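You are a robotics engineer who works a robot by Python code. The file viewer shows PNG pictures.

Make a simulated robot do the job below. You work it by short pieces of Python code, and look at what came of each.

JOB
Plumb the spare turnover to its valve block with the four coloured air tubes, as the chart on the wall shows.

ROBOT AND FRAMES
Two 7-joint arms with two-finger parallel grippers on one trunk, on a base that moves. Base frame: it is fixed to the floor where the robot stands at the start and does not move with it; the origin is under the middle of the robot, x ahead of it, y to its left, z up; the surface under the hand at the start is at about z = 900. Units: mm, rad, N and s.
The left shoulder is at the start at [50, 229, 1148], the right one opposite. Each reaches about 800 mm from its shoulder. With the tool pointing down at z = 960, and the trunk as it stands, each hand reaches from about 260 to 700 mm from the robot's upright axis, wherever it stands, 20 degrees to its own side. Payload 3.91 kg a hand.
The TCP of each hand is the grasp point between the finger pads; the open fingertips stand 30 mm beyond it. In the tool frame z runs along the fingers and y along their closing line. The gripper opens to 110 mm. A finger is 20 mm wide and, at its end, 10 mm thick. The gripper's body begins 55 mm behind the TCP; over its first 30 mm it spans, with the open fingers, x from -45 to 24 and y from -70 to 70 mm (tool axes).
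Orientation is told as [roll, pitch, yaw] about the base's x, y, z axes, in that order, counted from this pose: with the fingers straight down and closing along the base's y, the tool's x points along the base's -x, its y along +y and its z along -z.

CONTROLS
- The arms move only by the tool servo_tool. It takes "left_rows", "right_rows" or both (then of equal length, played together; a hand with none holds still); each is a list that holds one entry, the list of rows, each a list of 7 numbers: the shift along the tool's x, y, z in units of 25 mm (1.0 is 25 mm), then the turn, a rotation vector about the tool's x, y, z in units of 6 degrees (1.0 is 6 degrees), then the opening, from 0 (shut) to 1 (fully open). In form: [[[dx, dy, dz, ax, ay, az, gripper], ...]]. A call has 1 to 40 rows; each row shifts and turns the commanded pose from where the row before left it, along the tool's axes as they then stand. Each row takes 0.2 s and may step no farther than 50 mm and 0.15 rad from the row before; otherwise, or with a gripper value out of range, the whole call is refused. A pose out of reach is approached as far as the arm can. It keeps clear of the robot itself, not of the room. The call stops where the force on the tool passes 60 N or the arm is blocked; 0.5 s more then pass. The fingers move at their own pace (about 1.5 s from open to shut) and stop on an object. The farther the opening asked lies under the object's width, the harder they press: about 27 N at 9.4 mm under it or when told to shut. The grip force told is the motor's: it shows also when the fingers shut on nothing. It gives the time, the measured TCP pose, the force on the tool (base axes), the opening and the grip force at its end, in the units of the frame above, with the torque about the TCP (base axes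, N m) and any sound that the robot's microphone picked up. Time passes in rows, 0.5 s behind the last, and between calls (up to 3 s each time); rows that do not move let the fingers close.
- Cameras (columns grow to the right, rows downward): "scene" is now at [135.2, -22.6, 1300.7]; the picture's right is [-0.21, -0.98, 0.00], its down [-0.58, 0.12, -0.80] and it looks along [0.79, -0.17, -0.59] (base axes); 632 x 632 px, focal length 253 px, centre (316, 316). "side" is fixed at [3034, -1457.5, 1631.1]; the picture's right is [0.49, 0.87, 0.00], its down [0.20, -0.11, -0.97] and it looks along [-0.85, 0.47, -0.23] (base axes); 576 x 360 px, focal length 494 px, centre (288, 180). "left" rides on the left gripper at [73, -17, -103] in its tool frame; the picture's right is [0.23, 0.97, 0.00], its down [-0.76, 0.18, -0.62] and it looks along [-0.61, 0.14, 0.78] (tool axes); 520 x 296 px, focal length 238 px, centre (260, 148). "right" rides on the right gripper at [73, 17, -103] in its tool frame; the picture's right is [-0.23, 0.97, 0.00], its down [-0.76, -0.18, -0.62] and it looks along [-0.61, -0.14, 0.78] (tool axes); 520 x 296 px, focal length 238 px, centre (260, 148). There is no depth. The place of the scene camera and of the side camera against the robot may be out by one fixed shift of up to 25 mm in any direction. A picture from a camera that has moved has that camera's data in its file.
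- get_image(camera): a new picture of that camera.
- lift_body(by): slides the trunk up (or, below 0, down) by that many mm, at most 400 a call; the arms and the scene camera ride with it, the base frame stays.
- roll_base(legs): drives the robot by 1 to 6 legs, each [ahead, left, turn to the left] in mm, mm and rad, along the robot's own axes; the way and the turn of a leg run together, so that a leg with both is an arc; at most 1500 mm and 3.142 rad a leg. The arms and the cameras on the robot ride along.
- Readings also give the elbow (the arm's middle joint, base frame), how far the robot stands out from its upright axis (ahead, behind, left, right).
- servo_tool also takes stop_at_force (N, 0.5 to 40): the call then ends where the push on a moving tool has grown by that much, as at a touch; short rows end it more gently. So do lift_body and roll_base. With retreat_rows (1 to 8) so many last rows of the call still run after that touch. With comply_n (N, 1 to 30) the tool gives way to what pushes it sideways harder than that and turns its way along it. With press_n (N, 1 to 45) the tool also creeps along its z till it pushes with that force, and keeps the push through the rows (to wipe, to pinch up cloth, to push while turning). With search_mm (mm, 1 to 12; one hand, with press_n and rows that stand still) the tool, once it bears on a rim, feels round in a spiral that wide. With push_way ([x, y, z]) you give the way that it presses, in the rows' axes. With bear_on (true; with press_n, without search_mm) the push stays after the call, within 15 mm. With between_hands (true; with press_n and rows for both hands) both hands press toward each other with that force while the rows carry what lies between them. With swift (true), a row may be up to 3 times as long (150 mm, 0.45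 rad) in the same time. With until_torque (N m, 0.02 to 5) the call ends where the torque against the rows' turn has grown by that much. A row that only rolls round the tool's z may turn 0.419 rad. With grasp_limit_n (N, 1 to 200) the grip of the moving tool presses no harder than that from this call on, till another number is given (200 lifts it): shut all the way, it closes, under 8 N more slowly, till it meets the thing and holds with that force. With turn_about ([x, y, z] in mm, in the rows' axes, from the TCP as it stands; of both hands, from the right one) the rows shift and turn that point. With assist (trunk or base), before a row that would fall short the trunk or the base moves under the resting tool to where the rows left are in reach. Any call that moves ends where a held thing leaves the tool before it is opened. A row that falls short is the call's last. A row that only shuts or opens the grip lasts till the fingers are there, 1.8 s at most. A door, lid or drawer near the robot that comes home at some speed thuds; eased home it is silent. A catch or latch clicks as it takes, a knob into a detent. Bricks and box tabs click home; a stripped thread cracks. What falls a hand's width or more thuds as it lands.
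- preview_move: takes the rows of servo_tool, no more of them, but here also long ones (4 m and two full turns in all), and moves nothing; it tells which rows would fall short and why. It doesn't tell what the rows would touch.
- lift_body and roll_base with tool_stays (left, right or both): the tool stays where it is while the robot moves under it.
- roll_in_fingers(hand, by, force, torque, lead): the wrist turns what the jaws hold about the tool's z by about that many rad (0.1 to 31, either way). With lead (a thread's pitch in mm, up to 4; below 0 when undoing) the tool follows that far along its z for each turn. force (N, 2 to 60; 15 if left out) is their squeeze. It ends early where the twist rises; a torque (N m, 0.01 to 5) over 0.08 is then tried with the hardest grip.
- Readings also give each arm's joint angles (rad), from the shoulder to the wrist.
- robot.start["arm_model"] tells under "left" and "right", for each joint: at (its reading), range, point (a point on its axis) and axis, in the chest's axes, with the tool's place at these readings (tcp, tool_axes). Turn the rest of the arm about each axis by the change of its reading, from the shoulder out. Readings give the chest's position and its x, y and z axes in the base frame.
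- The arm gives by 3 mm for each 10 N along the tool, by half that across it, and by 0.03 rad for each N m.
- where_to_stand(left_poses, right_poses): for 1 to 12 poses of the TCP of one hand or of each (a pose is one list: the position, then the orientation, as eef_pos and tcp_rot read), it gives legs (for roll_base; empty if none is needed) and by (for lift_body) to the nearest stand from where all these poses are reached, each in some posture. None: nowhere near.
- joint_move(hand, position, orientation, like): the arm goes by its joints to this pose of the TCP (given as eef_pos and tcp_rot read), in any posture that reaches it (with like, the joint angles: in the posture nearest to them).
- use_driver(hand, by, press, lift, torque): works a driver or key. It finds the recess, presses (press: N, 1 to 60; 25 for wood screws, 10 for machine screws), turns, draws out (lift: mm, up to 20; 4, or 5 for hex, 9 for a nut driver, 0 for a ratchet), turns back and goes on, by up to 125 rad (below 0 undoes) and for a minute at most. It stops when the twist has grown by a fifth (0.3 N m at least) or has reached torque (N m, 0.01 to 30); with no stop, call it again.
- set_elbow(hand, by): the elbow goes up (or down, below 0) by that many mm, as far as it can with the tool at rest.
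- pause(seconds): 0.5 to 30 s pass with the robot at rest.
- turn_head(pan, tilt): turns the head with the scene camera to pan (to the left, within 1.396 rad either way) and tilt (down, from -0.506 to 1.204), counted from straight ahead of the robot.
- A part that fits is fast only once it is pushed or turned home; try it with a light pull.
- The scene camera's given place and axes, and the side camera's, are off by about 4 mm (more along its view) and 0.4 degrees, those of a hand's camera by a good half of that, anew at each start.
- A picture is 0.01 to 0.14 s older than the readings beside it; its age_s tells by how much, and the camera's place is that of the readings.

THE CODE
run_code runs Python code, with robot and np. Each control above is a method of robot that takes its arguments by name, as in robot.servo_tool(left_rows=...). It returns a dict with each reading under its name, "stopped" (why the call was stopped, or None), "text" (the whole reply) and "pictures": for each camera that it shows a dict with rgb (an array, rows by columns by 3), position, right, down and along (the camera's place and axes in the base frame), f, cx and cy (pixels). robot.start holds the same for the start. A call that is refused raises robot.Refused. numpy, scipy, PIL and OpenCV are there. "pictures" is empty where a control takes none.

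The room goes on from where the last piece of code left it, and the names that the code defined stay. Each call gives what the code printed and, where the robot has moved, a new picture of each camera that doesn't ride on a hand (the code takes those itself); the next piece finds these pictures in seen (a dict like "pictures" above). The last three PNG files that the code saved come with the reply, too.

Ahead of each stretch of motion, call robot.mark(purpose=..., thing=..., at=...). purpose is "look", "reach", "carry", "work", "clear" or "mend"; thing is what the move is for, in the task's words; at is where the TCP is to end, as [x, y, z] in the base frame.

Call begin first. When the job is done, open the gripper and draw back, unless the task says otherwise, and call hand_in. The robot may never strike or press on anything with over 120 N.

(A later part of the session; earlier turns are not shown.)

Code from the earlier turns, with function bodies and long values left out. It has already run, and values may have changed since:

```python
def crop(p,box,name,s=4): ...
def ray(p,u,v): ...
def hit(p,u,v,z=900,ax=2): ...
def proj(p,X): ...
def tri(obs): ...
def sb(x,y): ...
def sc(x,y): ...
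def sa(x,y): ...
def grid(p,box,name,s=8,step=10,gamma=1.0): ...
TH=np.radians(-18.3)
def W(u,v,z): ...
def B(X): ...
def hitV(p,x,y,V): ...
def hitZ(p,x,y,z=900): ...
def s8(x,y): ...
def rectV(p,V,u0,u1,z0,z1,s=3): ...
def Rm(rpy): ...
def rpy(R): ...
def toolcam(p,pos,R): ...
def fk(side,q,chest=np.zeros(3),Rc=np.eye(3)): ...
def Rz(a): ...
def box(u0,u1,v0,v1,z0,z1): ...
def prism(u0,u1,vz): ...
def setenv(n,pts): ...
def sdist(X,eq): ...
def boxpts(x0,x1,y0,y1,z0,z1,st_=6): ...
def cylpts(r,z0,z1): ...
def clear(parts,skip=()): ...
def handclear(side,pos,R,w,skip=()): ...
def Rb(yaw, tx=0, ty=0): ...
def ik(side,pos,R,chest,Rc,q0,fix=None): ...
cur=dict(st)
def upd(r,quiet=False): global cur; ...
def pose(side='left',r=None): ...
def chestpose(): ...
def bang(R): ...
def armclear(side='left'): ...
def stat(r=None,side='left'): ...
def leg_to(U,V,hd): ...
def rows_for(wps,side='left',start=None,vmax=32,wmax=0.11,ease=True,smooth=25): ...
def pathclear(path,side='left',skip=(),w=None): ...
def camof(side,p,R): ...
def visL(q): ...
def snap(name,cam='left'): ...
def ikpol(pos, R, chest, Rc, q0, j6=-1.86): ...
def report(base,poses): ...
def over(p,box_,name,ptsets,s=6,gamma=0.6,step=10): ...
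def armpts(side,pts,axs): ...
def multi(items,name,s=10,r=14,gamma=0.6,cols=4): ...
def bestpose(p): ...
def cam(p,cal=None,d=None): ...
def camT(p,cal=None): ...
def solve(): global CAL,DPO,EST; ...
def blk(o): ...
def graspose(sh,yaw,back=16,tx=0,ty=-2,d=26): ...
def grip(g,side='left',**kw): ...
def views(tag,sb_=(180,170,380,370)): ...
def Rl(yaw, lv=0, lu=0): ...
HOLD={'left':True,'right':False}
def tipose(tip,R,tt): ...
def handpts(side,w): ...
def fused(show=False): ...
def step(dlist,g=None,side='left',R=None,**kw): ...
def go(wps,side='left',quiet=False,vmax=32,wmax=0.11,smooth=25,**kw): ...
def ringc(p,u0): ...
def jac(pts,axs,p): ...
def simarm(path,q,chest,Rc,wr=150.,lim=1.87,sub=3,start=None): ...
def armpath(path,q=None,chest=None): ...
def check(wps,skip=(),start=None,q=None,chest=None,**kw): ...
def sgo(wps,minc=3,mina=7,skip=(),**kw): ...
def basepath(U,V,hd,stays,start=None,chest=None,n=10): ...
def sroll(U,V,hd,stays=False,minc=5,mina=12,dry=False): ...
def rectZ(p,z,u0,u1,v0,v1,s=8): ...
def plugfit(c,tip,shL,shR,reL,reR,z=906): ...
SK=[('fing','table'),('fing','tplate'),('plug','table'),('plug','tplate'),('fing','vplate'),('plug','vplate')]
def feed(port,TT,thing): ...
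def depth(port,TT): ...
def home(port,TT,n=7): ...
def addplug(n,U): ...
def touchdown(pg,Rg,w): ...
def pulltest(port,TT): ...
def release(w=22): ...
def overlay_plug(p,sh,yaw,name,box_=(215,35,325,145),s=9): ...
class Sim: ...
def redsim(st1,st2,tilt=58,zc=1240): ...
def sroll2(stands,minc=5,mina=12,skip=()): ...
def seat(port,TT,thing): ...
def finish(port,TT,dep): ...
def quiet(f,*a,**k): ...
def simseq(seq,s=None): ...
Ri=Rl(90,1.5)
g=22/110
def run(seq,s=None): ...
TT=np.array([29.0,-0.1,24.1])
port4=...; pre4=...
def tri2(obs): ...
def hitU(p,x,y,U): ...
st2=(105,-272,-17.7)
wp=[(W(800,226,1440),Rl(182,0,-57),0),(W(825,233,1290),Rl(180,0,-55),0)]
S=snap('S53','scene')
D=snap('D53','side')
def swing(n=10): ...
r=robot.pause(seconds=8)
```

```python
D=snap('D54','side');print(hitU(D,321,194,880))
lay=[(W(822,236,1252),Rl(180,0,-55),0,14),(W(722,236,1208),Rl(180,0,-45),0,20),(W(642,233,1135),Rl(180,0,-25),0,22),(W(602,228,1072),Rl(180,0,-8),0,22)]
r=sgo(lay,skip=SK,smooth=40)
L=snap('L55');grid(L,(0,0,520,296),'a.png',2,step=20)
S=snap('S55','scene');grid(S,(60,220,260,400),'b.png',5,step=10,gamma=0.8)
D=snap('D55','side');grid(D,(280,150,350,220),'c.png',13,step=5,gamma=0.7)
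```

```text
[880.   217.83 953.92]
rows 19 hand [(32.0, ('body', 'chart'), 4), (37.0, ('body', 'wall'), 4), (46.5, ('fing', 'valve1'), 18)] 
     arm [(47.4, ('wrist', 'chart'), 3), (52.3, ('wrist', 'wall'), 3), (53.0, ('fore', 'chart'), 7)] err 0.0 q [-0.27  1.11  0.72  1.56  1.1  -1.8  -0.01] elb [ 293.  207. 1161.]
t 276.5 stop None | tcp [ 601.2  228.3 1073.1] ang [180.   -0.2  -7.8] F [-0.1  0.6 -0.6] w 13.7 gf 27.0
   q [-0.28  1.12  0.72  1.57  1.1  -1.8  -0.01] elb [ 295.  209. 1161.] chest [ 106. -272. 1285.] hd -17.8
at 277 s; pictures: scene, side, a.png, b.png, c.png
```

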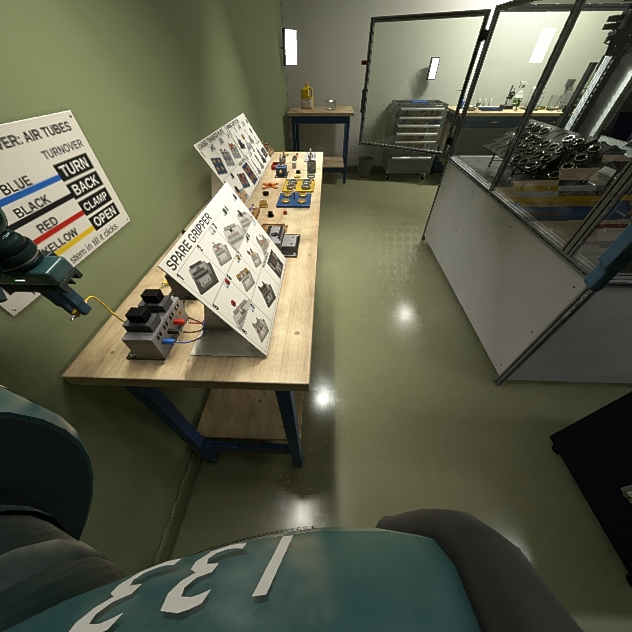

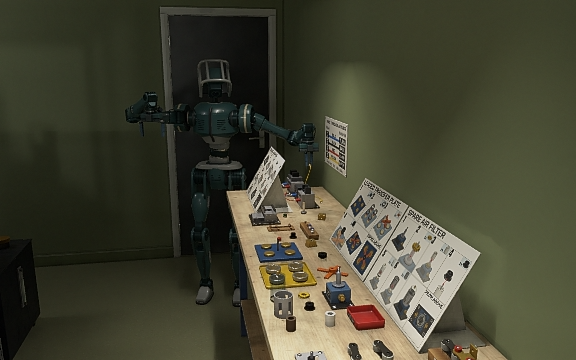

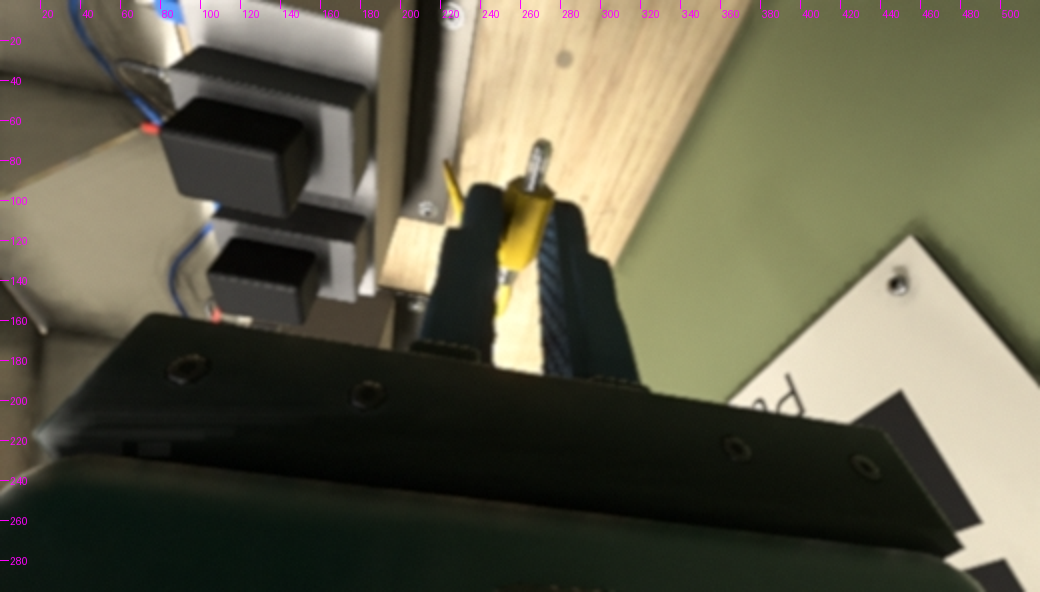

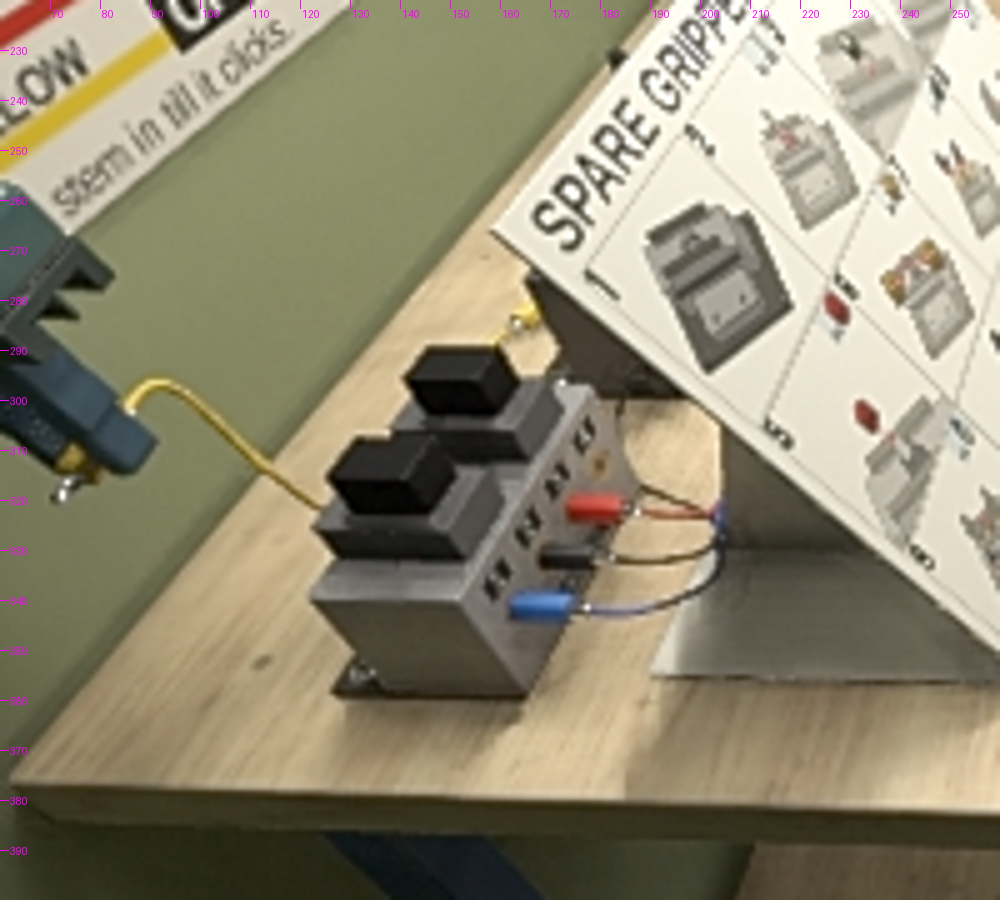

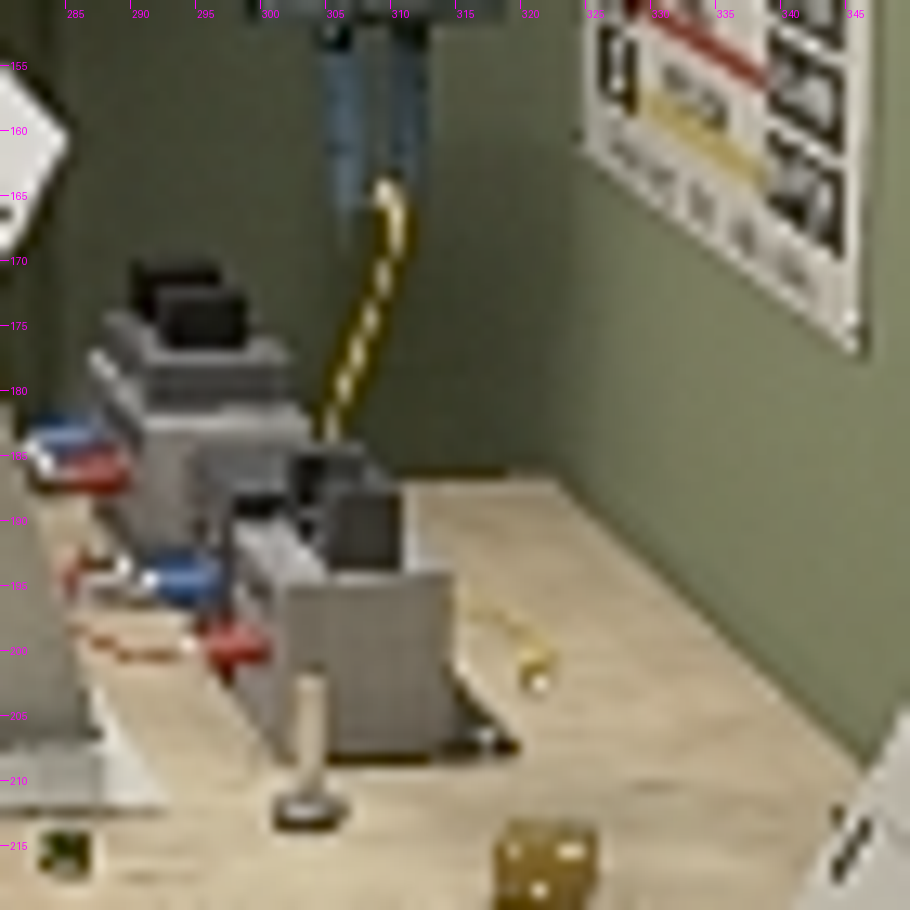

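```python
print('B',hitZ(S,166,282.7,906),hitZ(D,321,201,906))
ov=[(W(650,192,1070),Rl(168),0,24),(W(700,112,1072),Rl(140),0,24),(W(712,68,1064),Rl(122,2),0,20),(W(710,65,1008),Rl(108,2),0,16),(W(705.5,65.5,992),Rl(93,2),0,12),(pre4,Ri,0,8)]
r=sgo(ov,skip=SK,minc=2)
L=snap('L56');grid(L,(0,0,520,296),'a.png',2,step=20)
S=snap('S56','scene');grid(S,(100,240,260,380),'b.png',6,step=10,gamma=0.8)
D=snap('D56','side');grid(D,(270,150,340,220),'c.png',13,step=5,gamma=0.7)
t,R=fused(True);print(B(t+R@TT)-port4)
```

```text
B [862.03 236.56 906.  ] [847.99 226.9  906.  ]
rows 21 hand [(3.0, ('plug', 'vb'), 20), (7.7, ('body', 'sign'), 11), (7.9, ('fing', 'p3'), 18)] 
     arm [(12.9, ('wrist', 'sign'), 19), (27.4, ('fore', 'sign'), 16), (54.0, ('wrist', 'g1'), 20)] err 0.0 q [ 0.67  1.05 -0.6   1.26  1.17 -1.56 -1.26] elb [ 414.  146. 1167.]
t 281.1 stop None | tcp [704.6  67.2 968.6] ang [90.   0.5 -1.5] F [-0.6 -0.6  0.6] w 13.7 gf 26.7
   q [ 0.62  1.   -0.49  1.25  1.1  -1.61 -1.28] elb [ 414.  140. 1152.] chest [ 106. -272. 1285.] hd -17.8
read [704.62  67.25 968.6 ] cam [704.93  66.39 969.77] fk [704.75  66.39 968.38]
[-0.31 -4.38  0.13]
at 281 s; pictures: scene, side, a.png, b.png, c.png
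```

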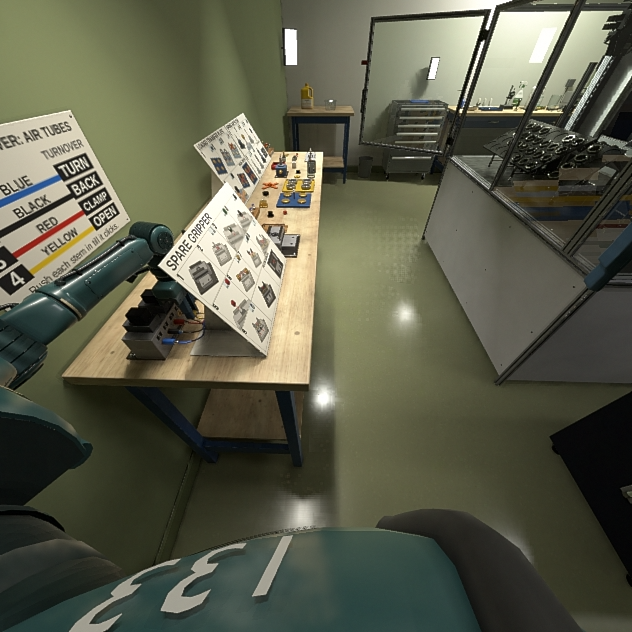

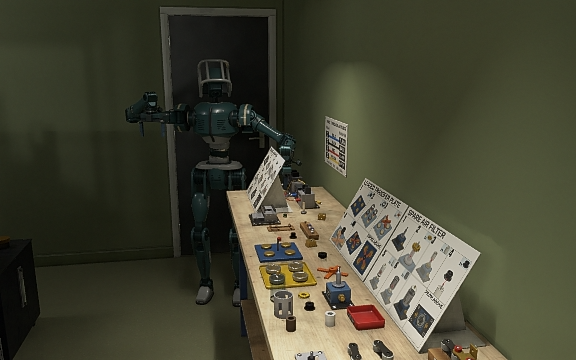

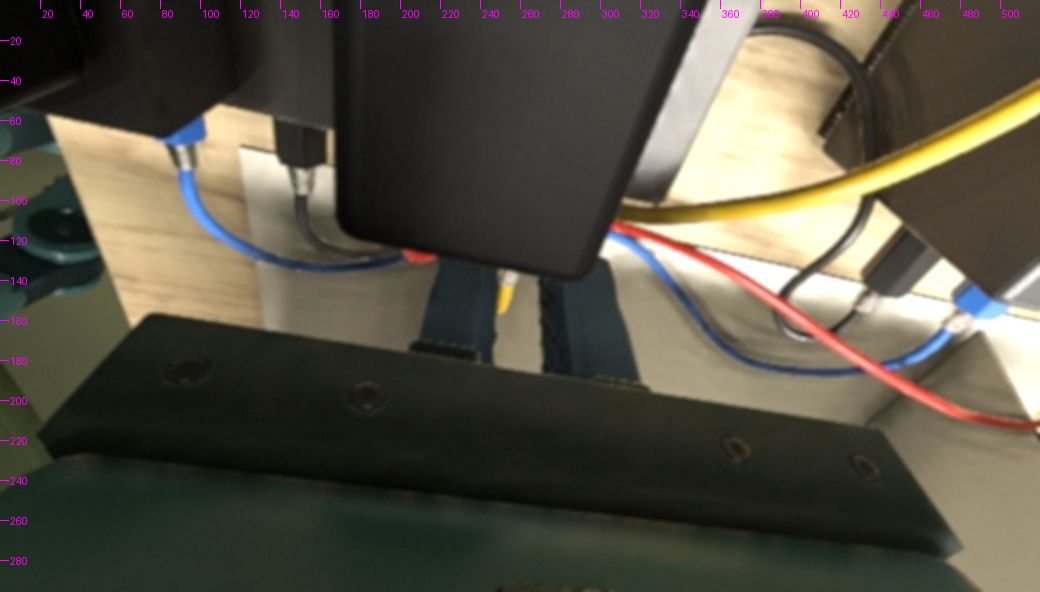

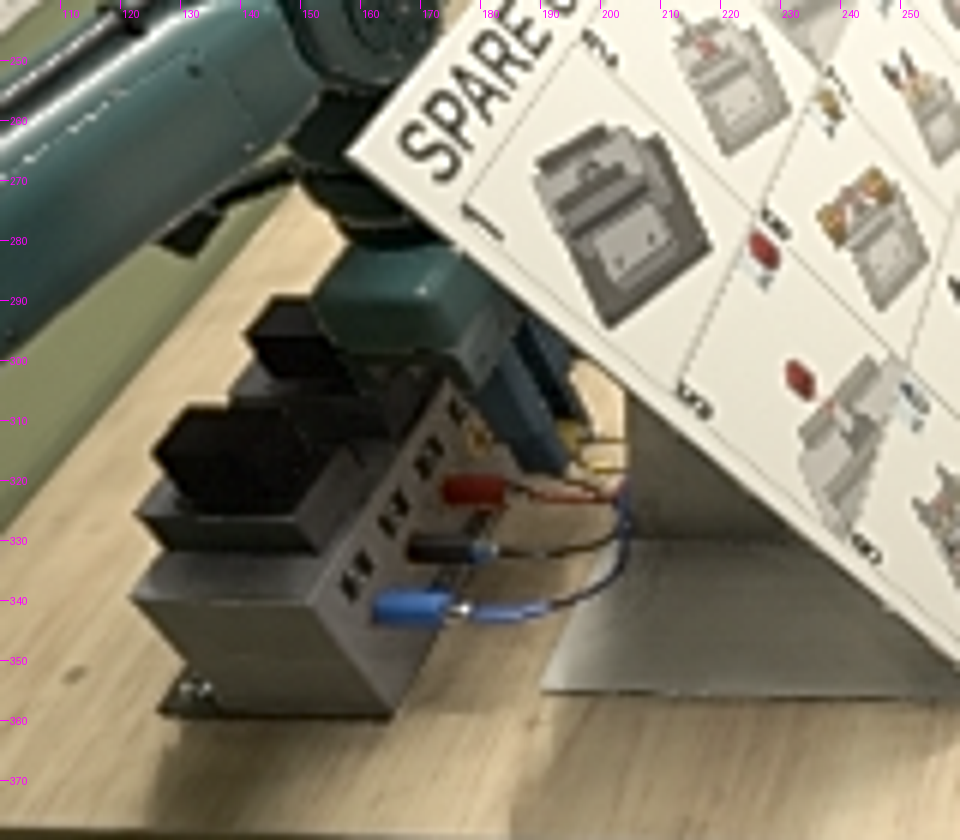

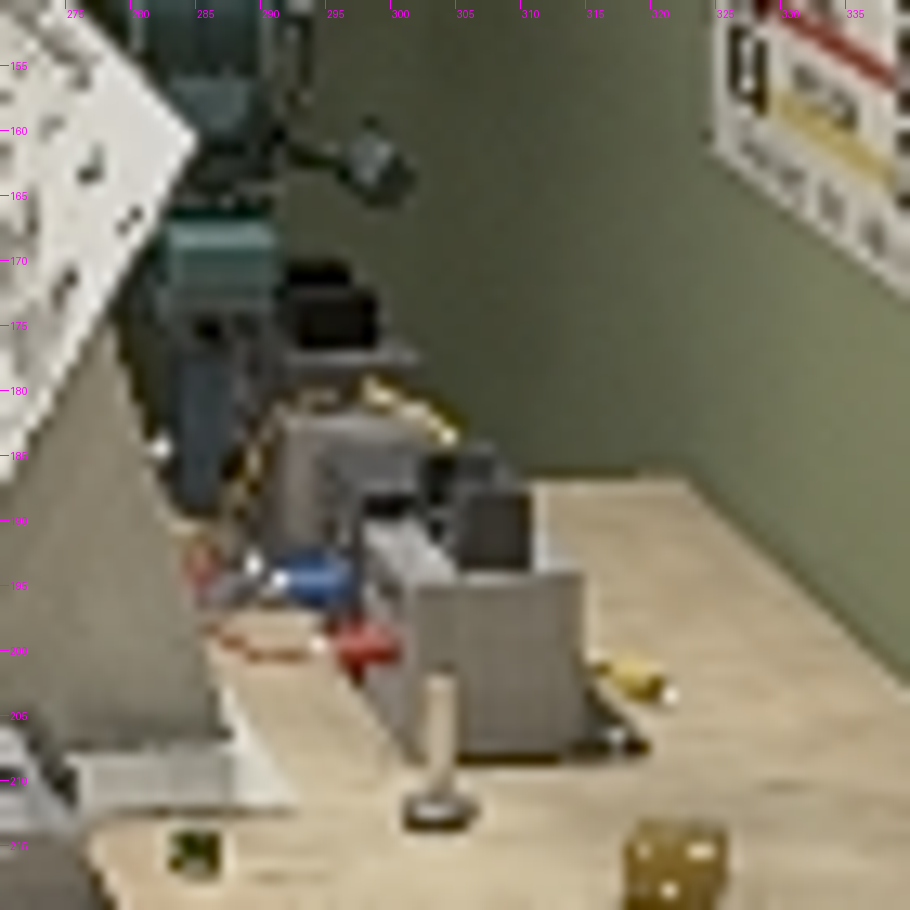

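```python
print('B',hitZ(D,319,202.2,906))
ok=seat(port4+[0,0,0.2],TT,'yellow air tube into valve port 4');print(ok, B(cur['left_torque']))
```

```text
B [868.88 210.45 906.  ]
read [704.62  67.25 968.6 ] cam [704.93  66.39 969.77] fk [704.75  66.39 968.38]
tip [704.49  95.12 944.03] err [0.31 4.38 0.07]
t 283.1 stop None | tcp [703.6  78.5 968.1] ang [90.   0.5 -1.8] F [-3.1 -3.  -0.4] w 13.7 gf 27.5
   q [ 0.62  1.02 -0.48  1.22  1.12 -1.61 -1.32] elb [ 413.  143. 1154.] chest [ 106. -272. 1285.] hd -17.8
tip [704.   106.87 943.76] depth 7.4
t 285.1 stop None | tcp [703.9  84.5 969.5] ang [89.6  0.5 -2.5] F [ -3.3 -14.2   1.4] w 13.7 gf 27.3
   q [ 0.61  1.03 -0.47  1.21  1.13 -1.6  -1.35] elb [ 411.  145. 1160.] chest [ 106. -275. 1286.] hd -17.9
   SOUND ['heard: snap']
   tip [704.3  112.31 944.02] depth 12.8
t 286.3 stop None | tcp [706.2  83.8 968.8] ang [90.1  0.4 -0.9] F [-0.9  7.3  0.6] w 13.7 gf 27.1
   q [ 0.62  1.02 -0.48  1.23  1.11 -1.61 -1.32] elb [ 411.  144. 1158.] chest [ 107. -273. 1287.] hd -17.8
   tip [705.07 112.   944.42] depth 12.5
pull (np.float64(7.275452877376075), np.float64(12.500269205108552))
True [0.17 0.02 0.  ]
at 286 s; pictures: scene, side
```

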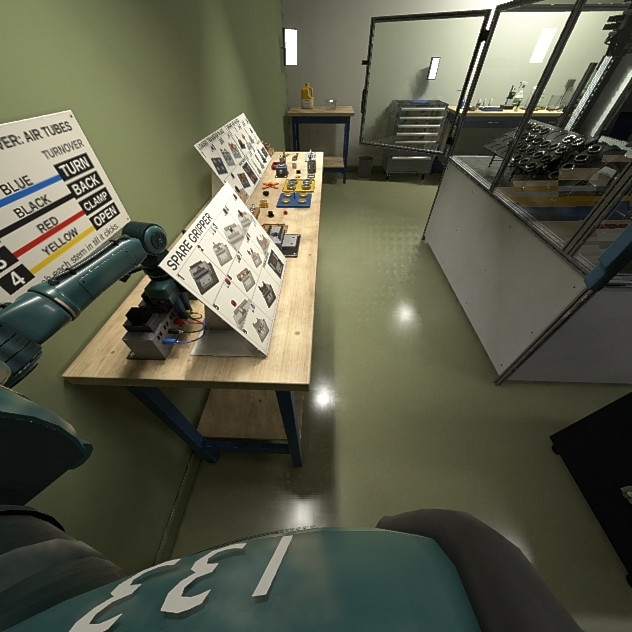

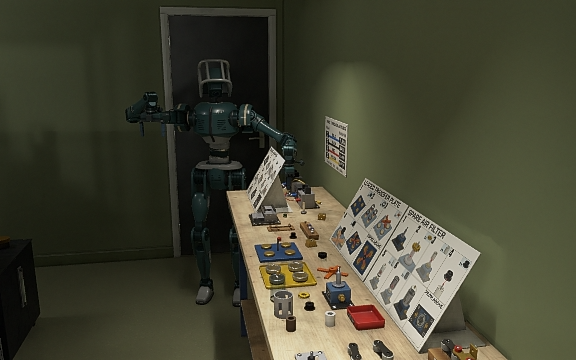

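```python
D=snap('D57','side');grid(D,(290,170,340,220),'c.png',16,step=5,gamma=0.7)
addplug('p4',704.8)
def preride(p,R,st):
    c,Rc=chestpose();h=np.arctan2(Rc[1,0],Rc[0,0]);dh=np.radians(st[2])+TH-h
    return c*[1,1,0]+Rz(-dh)@(p-W(st[0],st[1],0)),Rz(-dh)@R
HOLD['left']=False
portO=np.array([925.4,99.0,943.6]);preO=tipose(portO-[0,4.5,0],Ri,TT)
for st in [(240,-180,-22),(250,-190,-28),(240,-200,-28),(230,-185,-22),(255,-200,-33)]:
    p1,R1=preride(W(872,212,1066),Rl(40),st);print(st,B(p1).round())
    s=Sim();s.g=22/110
    seq=[('mv',[(W(705,83,1008),Rl(90,1),g,20),(W(715,82,1050),Rl(82,0),g),(p1,R1,g)]),('roll',*st,False),('mv',[(W(885,222,1000),Rl(25),g),(W(885,222,930),Rl(25),g)]),
     ('mv',[(W(870,216,965),Rl(25),0),(W(850,210,1005),Rl(25),0),(W(838,198,1036),Rl(22),0),(W(820,135,1042),Rl(45),0),(W(828,69,1042),Rl(80,2.5),0),(W(895,67,1030),Rl(90,3),0),(W(925,66,1000),Rl(90,2),0),(preO,Ri,0)])]
    run(seq,s)
HOLD['left']=True
```

```text
(240, -180, -22) [ 709.  164. 1066.]
    ((-2.2, ('fing', 'sol2')), (24.7, ('wrist', 'sign')), np.float64(0.0), 'q4min', np.float64(1.12), 'q7', np.float64(-2.3), np.float64(-1.31), 'q6', np.float64(-1.78))
    ((16.9, ('fing', 'sol2')), (32.5, ('elbow', 'chart')), np.float64(0.0), 'q4min', np.float64(1.12), 'q7', np.float64(-2.3), np.float64(-2.3), 'q6', np.float64(-1.74))
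    ((-0.5, ('body', 'tu')), (34.3, ('elbow', 'chart')), np.float64(0.0), 'q4min', np.float64(0.79), 'q7', np.float64(-2.71), np.float64(-2.36), 'q6', np.float64(-1.72))
    ((3.3, ('body', 'tu')), (10.1, ('elbow', 'chart')), np.float64(0.0), 'q4min', np.float64(0.86), 'q7', np.float64(-2.67), np.float64(-1.16), 'q6', np.float64(-1.76))
   end [926.  66. 968.] [ 0.93  0.77 -0.64  0.86  0.97 -1.59 -1.31] elb [ 631.  132. 1162.]
(250, -190, -28) [ 648.  233. 1066.]
    ((-4.2, ('fing', 'sol2')), (24.7, ('wrist', 'sign')), np.float64(0.0), 'q4min', np.float64(1.23), 'q7', np.float64(-2.26), np.float64(-1.31), 'q6', np.float64(-1.77))
    ((-2.2, ('cam', 'chart')), (26.9, ('fore', 'chart')), np.float64(0.0), 'q4min', np.float64(1.23), 'q7', np.float64(-2.26), np.float64(-2.26), 'q6', np.float64(-1.56))
    ((-0.5, ('body', 'tu')), (28.4, ('fore', 'chart')), np.float64(0.0), 'q4min', np.float64(0.94), 'q7', np.float64(-2.67), np.float64(-2.32), 'q6', np.float64(-1.54))
    ((3.3, ('body', 'tu')), (13.7, ('wrist', 'sign')), np.float64(0.0), 'q4min', np.float64(1.01), 'q7', np.float64(-2.63), np.float64(-1.12), 'q6', np.float64(-1.7))
   end [926.  66. 968.] [ 0.7   0.97 -0.48  1.07  1.06 -1.6  -1.25] elb [ 635.  149. 1159.]
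(240, -200, -28) [ 656.  244. 1066.]
    ((-10.7, ('cam', 'wall')), (25.6, ('wrist', 'sign')), np.float64(0.0), 'q4min', np.float64(1.14), 'q7', np.float64(-2.32), np.float64(-1.31), 'q6', np.float64(-1.77))
    ((-7.7, ('cam', 'wall')), (42.4, ('fore', 'chart')), np.float64(0.0), 'q4min', np.float64(1.14), 'q7', np.float64(-2.32), np.float64(-2.32), 'q6', np.float64(-1.61))
    ((-0.5, ('body', 'tu')), (44.2, ('fore', 'chart')), np.float64(0.0), 'q4min', np.float64(0.83), 'q7', np.float64(-2.74), np.float64(-2.38), 'q6', np.float64(-1.59))
    ((3.3, ('body', 'tu')), (14.8, ('wrist', 'sign')), np.float64(0.0), 'q4min', np.float64(0.9), 'q7', np.float64(-2.7), np.float64(-1.16), 'q6', np.float64(-1.69))
   end [926.  66. 968.] [ 0.75  0.96 -0.51  0.98  1.06 -1.58 -1.31] elb [ 631.  133. 1163.]
(230, -185, -22) [ 718.  170. 1066.]
    ((-2.2, ('fing', 'sol2')), (24.7, ('wrist', 'sign')), np.float64(0.0), 'q4min', np.float64(1.04), 'q7', np.float64(-2.35), np.float64(-1.31), 'q6', np.float64(-1.78))
    ((22.0, ('fing', 'sol2')), (45.6, ('elbow', 'chart')), np.float64(0.0), 'q4min', np.float64(1.04), 'q7', np.float64(-2.35), np.float64(-2.35), 'q6', np.float64(-1.75))
    ((-0.5, ('body', 'tu')), (47.6, ('elbow', 'chart')), np.float64(0.0), 'q4min', np.float64(0.68), 'q7', np.float64(-2.78), np.float64(-2.4), 'q6', np.float64(-1.72))
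    ((3.3, ('body', 'tu')), (15.6, ('wrist', 'sign')), np.float64(0.0), 'q4min', np.float64(0.76), 'q7', np.float64(-2.73), np.float64(-1.2), 'q6', np.float64(-1.76))
   end [926.  66. 968.] [ 0.98  0.74 -0.64  0.76  0.95 -1.57 -1.37] elb [ 628.  116. 1168.]
(255, -200, -33) [ 595.  286. 1066.]
    ((-35.4, ('cam', 'wall')), (-2.9, ('wrist', 'chart')), np.float64(0.0), 'q4min', np.float64(1.23), 'q7', np.float64(-2.35), np.float64(-1.31), 'q6', np.float64(-1.77))
    ((-35.5, ('cam', 'wall')), (3.2, ('wrist', 'chart')), np.float64(0.0), 'q4min', np.float64(1.27), 'q7', np.float64(-2.35), np.float64(-2.35), 'q6', np.float64(-1.23))
    ((-0.5, ('body', 'tu')), (48.7, ('elbow', 'chart')), np.float64(0.0), 'q4min', np.float64(0.99), 'q7', np.float64(-2.69), np.float64(-2.4), 'q6', np.float64(-1.22))
    ((3.3, ('body', 'tu')), (14.8, ('wrist', 'sign')), np.float64(0.0), 'q4min', np.float64(1.05), 'q7', np.float64(-2.66), np.float64(-1.18), 'q6', np.float64(-1.12))
   end [926.  66. 968.] [-1.12  2.02  0.3   1.17  2.23 -0.91 -1.31] elb [ 685.  123. 1331.]
at 286 s; pictures: c.png
```

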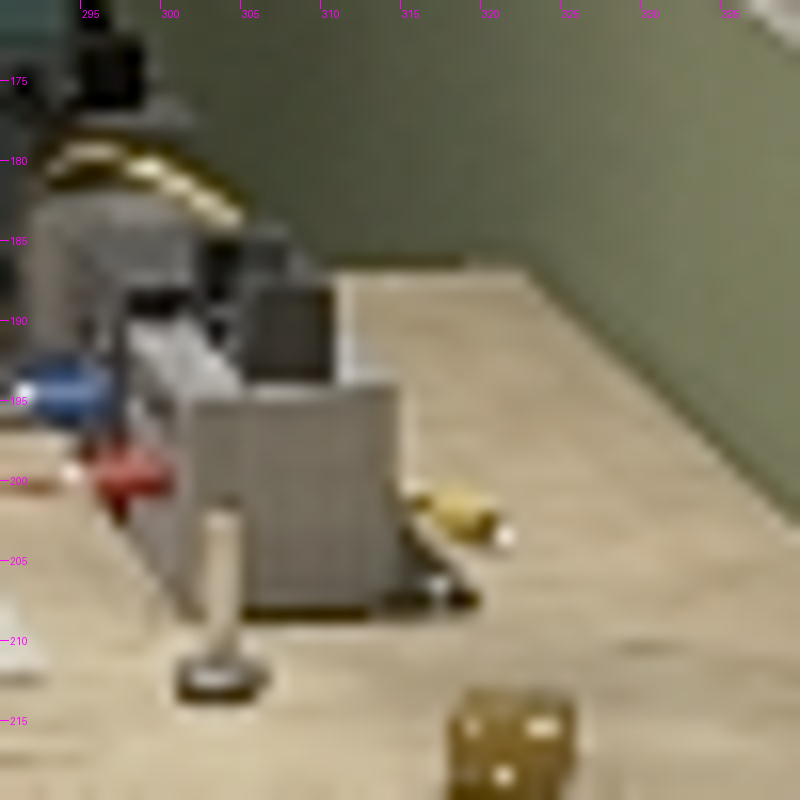

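```python
st=(236,-184,-22)
p1,R1=preride(W(868,210,1066),Rl(38),st);print(B(p1))
robot.mark(purpose='clear',thing='yellow air tube',at=list(map(float,p1)))
release()
wp=[(W(705,83,1010),Rl(90,1),g,20),(W(708,84,1064),Rl(84,0),g,26),(W(712,120,1072),Rl(62,0),g),(p1+[0,0,4],R1,g)]
r=sgo(wp,minc=1)
robot.mark(purpose='reach',thing='free end of the yellow air tube',at=list(map(float,W(883,220,930))))
r=sroll(*st)
assert not r['stopped']
L,S,D=views('58',(60,220,260,440))
```

```text
[ 708.54  166.3  1066.  ]
t 286.9 stop None | tcp [706.3  83.9 968.9] ang [90.1  0.5 -1.2] F [-2.8  1.6  0.5] w 13.7 gf 27.0
   q [ 0.62  1.02 -0.48  1.22  1.11 -1.61 -1.33] elb [ 411.  144. 1158.] chest [ 105. -273. 1286.] hd -17.9
t 287.7 stop None | tcp [705.6  83.3 968.5] ang [90.1 -0.1 -1.4] F [-0.4 -0.  -0.5] w 21.5 gf 0.2
   q [ 0.61  1.02 -0.48  1.23  1.11 -1.6  -1.32] elb [ 409.  146. 1156.] chest [ 106. -273. 1286.] hd -17.8
rows 13 hand [(3.2, ('fing', 'p4'), 0), (4.5, ('body', 'sol2'), 0), (5.1, ('fing', 'p3'), 0)] 
     arm [(26.1, ('wrist', 'sign'), 0), (38.3, ('fore', 'sign'), 1), (71.9, ('wrist', 'g1'), 0)] err 0.0 q [ 0.85  1.19 -0.55  1.11  1.19 -1.74 -2.34] elb [ 411.  167. 1215.]
t 290.5 stop None | tcp [ 709.2  168.4 1070.3] ang [42.2 -0.1 -0.4] F [ 0.2  0.1 -0.8] w 21.5 gf 0.2
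   q [ 0.84  1.18 -0.52  1.1   1.18 -1.76 -2.35] elb [ 414.  166. 1211.] chest [ 106. -273. 1286.] hd -17.8
roll hand [(21.1, ('fing', 'sol2'), 0), (24.7, ('cam', 'chart'), 9)] arm [(38.2, ('elbow', 'chart'), 9), (42.2, ('fore', 'chart'), 9), (43.2, ('elbow', 'wall'), 9)] err 0.0 elb [ 574.  230. 1213.]
t 292.6 stop None | tcp [ 867.6  211.3 1069.2] ang [38.2 -0.1 -0.4] F [0.6 0.5 0. ] w 21.5 gf 0.1
   q [ 0.84  1.18 -0.52  1.1   1.18 -1.76 -2.35] elb [ 573.  231. 1210.] chest [ 236. -186. 1286.] hd -22.0
at 293 s; pictures: scene, side, a.png, b.png, c.png
```

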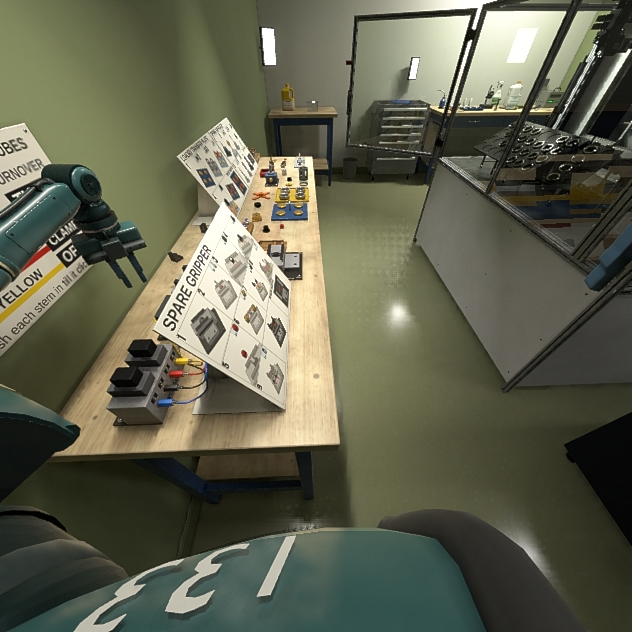

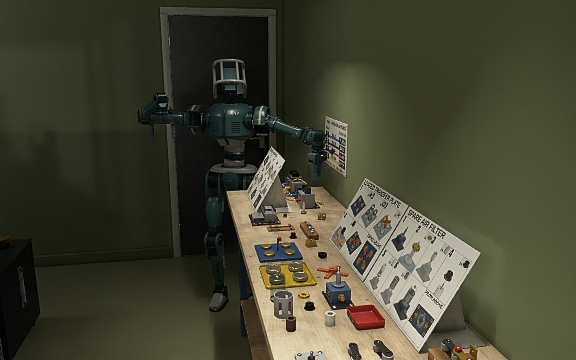

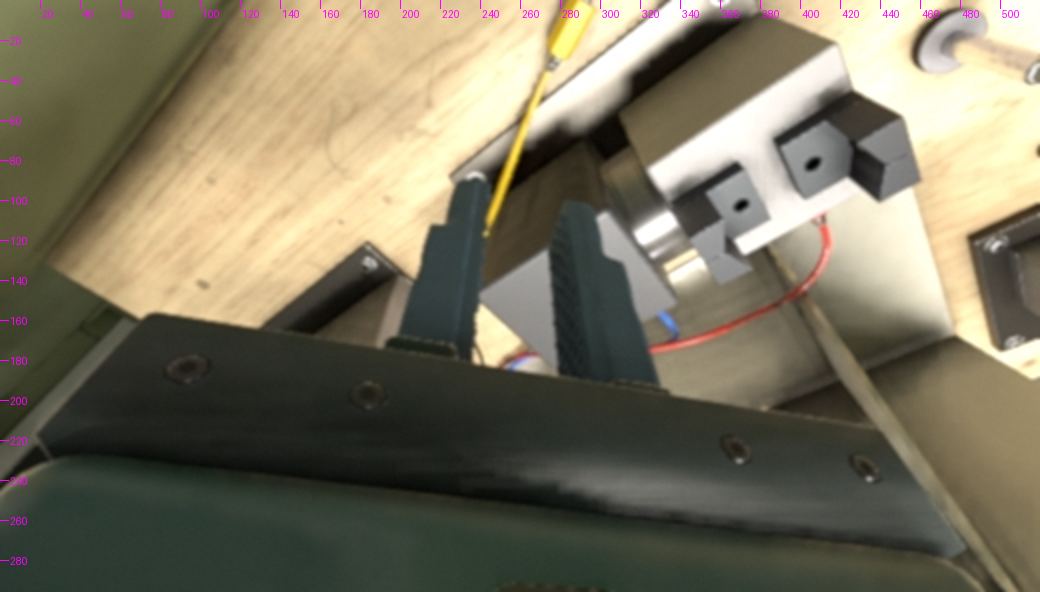

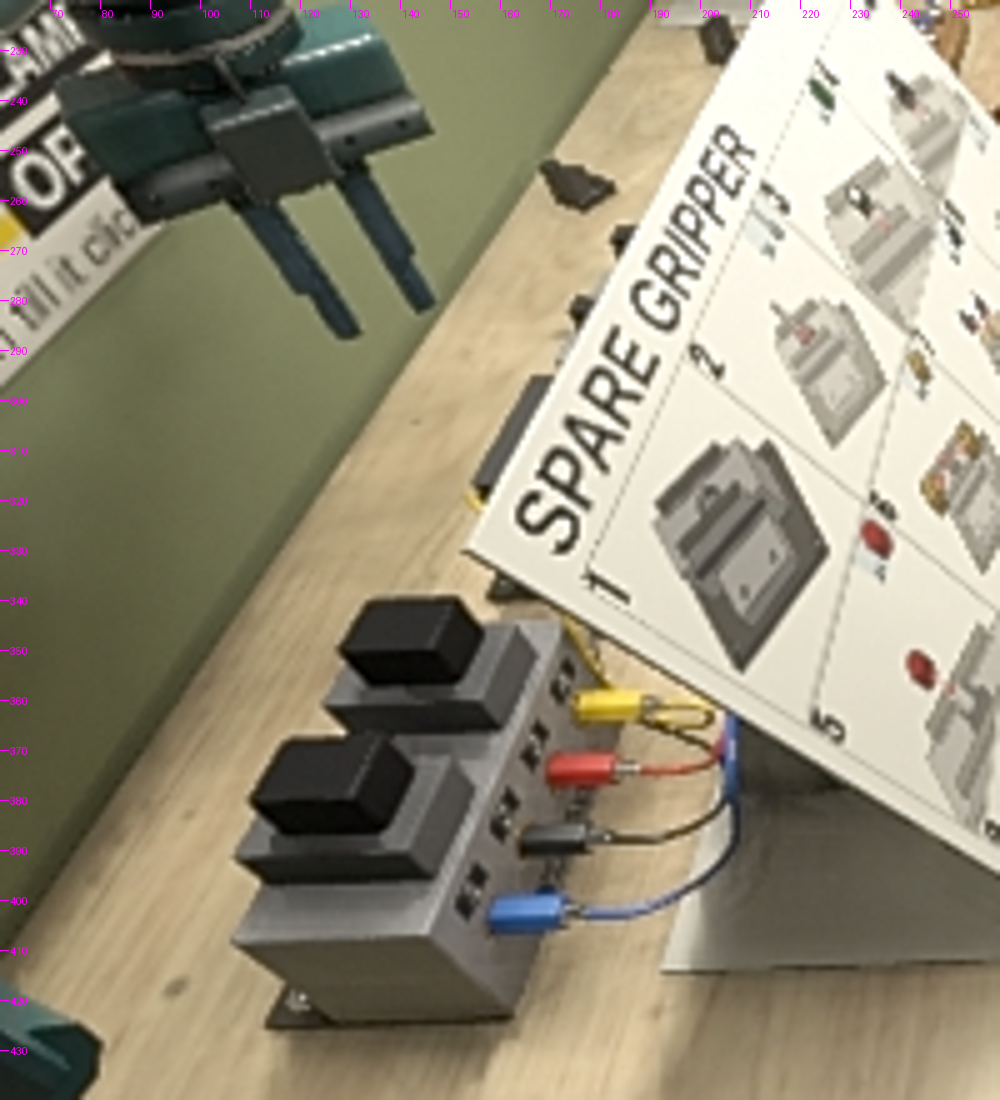

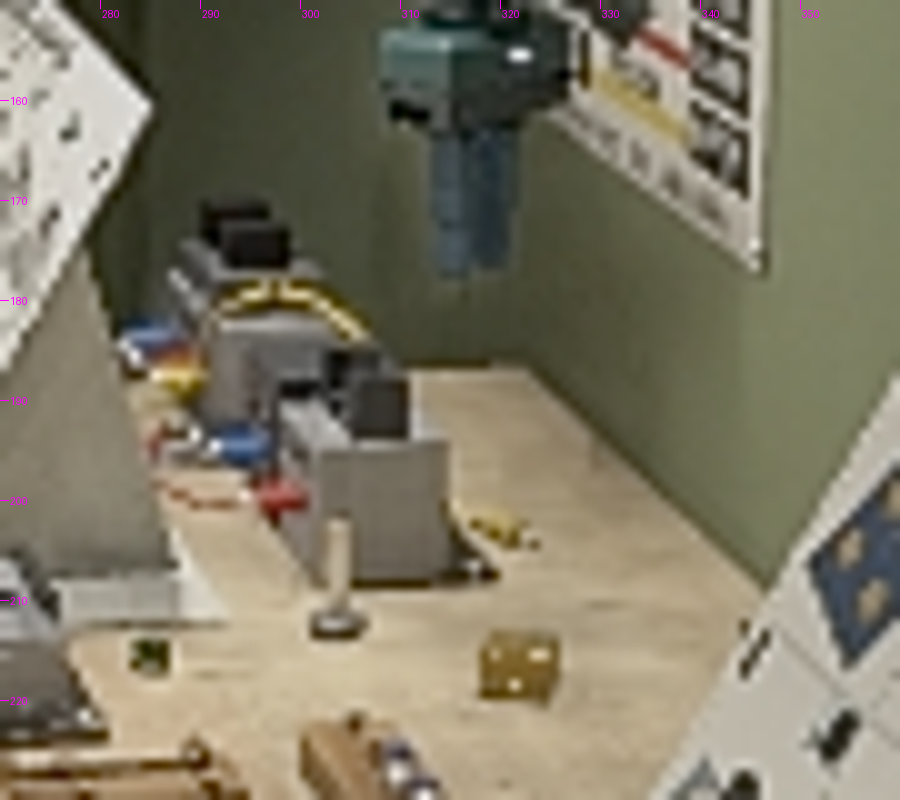

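```python
grid(L,(250,0,330,70),'a.png',12,step=5,gamma=1.3)
```

```text
at 293 s; pictures: a.png
```

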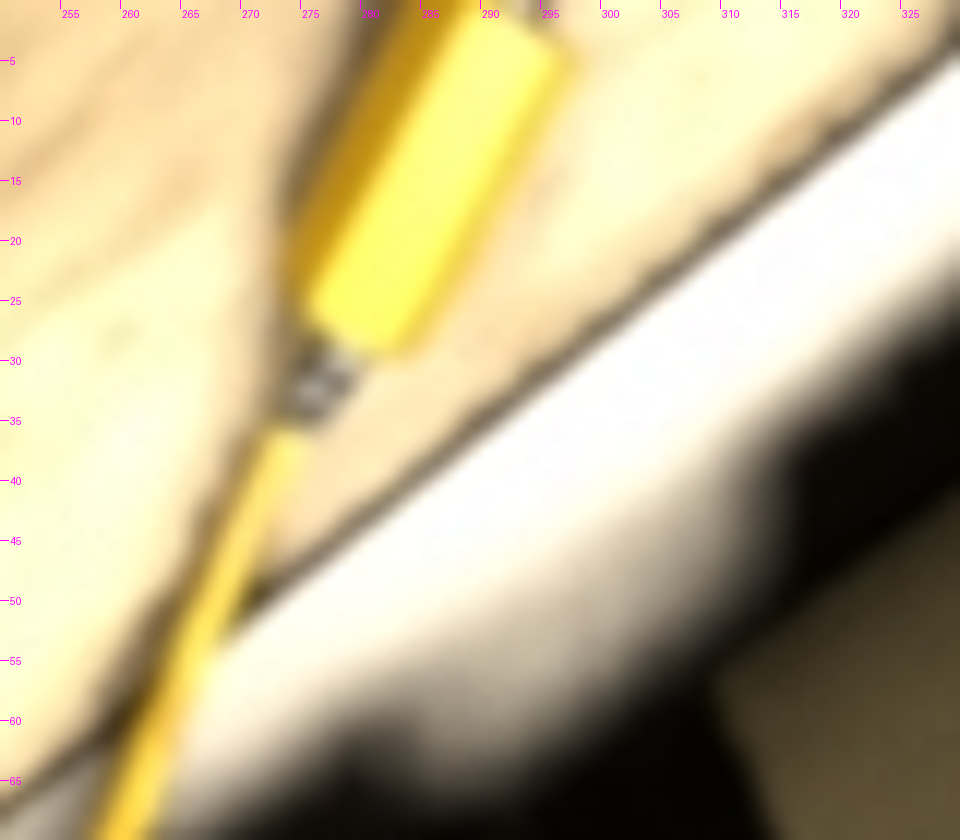

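```python
sh,yaw=plugfit(cam(L),(300,-13),(285.5,-3),(298,5),(273.3,23),(284.3,29.7));yaw%=360
print('plate',hitZ(cam(L),329,4.5,906),hitZ(cam(L),272,50,906),hitZ(cam(L),250,68,906))
pg,Rg=graspose(sh,yaw,back=15.3,tx=0,ty=-1.0,d=24.3);print(B(pg))
for w in (18,20):
    print(w,handclear('left',pg,Rg,w,[('fing','table')])[:4])
```

```text
sh [917.45 224.12 906.  ] len 24.8 stem 13.0 w 14.2 13.1 yaw 23.4 24.2
plate [943.91 199.25 906.  ] [875.45 199.71 906.  ] [844.24 199.54 906.  ]
[903.8 218.2 930.3]
18 [(-1.3, 'fing', 'tplate'), (4.2, 'body', 'tu2'), (4.3, 'body', 'jaws'), (8.0, 'body', 'tu')]
20 [(-1.3, 'fing', 'tplate'), (4.2, 'body', 'tu2'), (4.3, 'body', 'jaws'), (8.0, 'body', 'tu')]
at 293 s; pictures: none, as the robot has not moved
```

```python
r=sgo([(pg+[0,0,80],Rg,21/110),(pg+[0,0,20],Rg,21/110,18)],skip=SK)
L=snap('L59');overlay_plug(L,sh,yaw,'a.png',box_=(215,35,335,155),s=8);grid(L,(215,35,335,155),'b.png',8,step=5,gamma=1.1)
```

```text
rows 7 hand [(4.3, ('body', 'jaws'), 5), (12.7, ('body', 'tu'), 6), (23.4, ('fing', 'tu'), 2)] 
     arm [(43.8, ('elbow', 'chart'), 0), (47.5, ('fore', 'chart'), 0), (48.8, ('elbow', 'wall'), 0)] err 0.0 q [ 0.94  0.92 -0.63  0.57  1.04 -1.48 -2.85] elb [ 614.  167. 1182.]
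t 295.1 stop None | tcp [904.7 219.7 953.1] ang [23.3  0.1 -1.1] F [-0.7  0.2  0.5] w 21.5 gf 0.0
   q [ 0.94  0.92 -0.62  0.56  1.03 -1.49 -2.86] elb [ 616.  167. 1180.] chest [ 236. -186. 1286.] hd -22.0
at 295 s; pictures: scene, side, a.png, b.png
```

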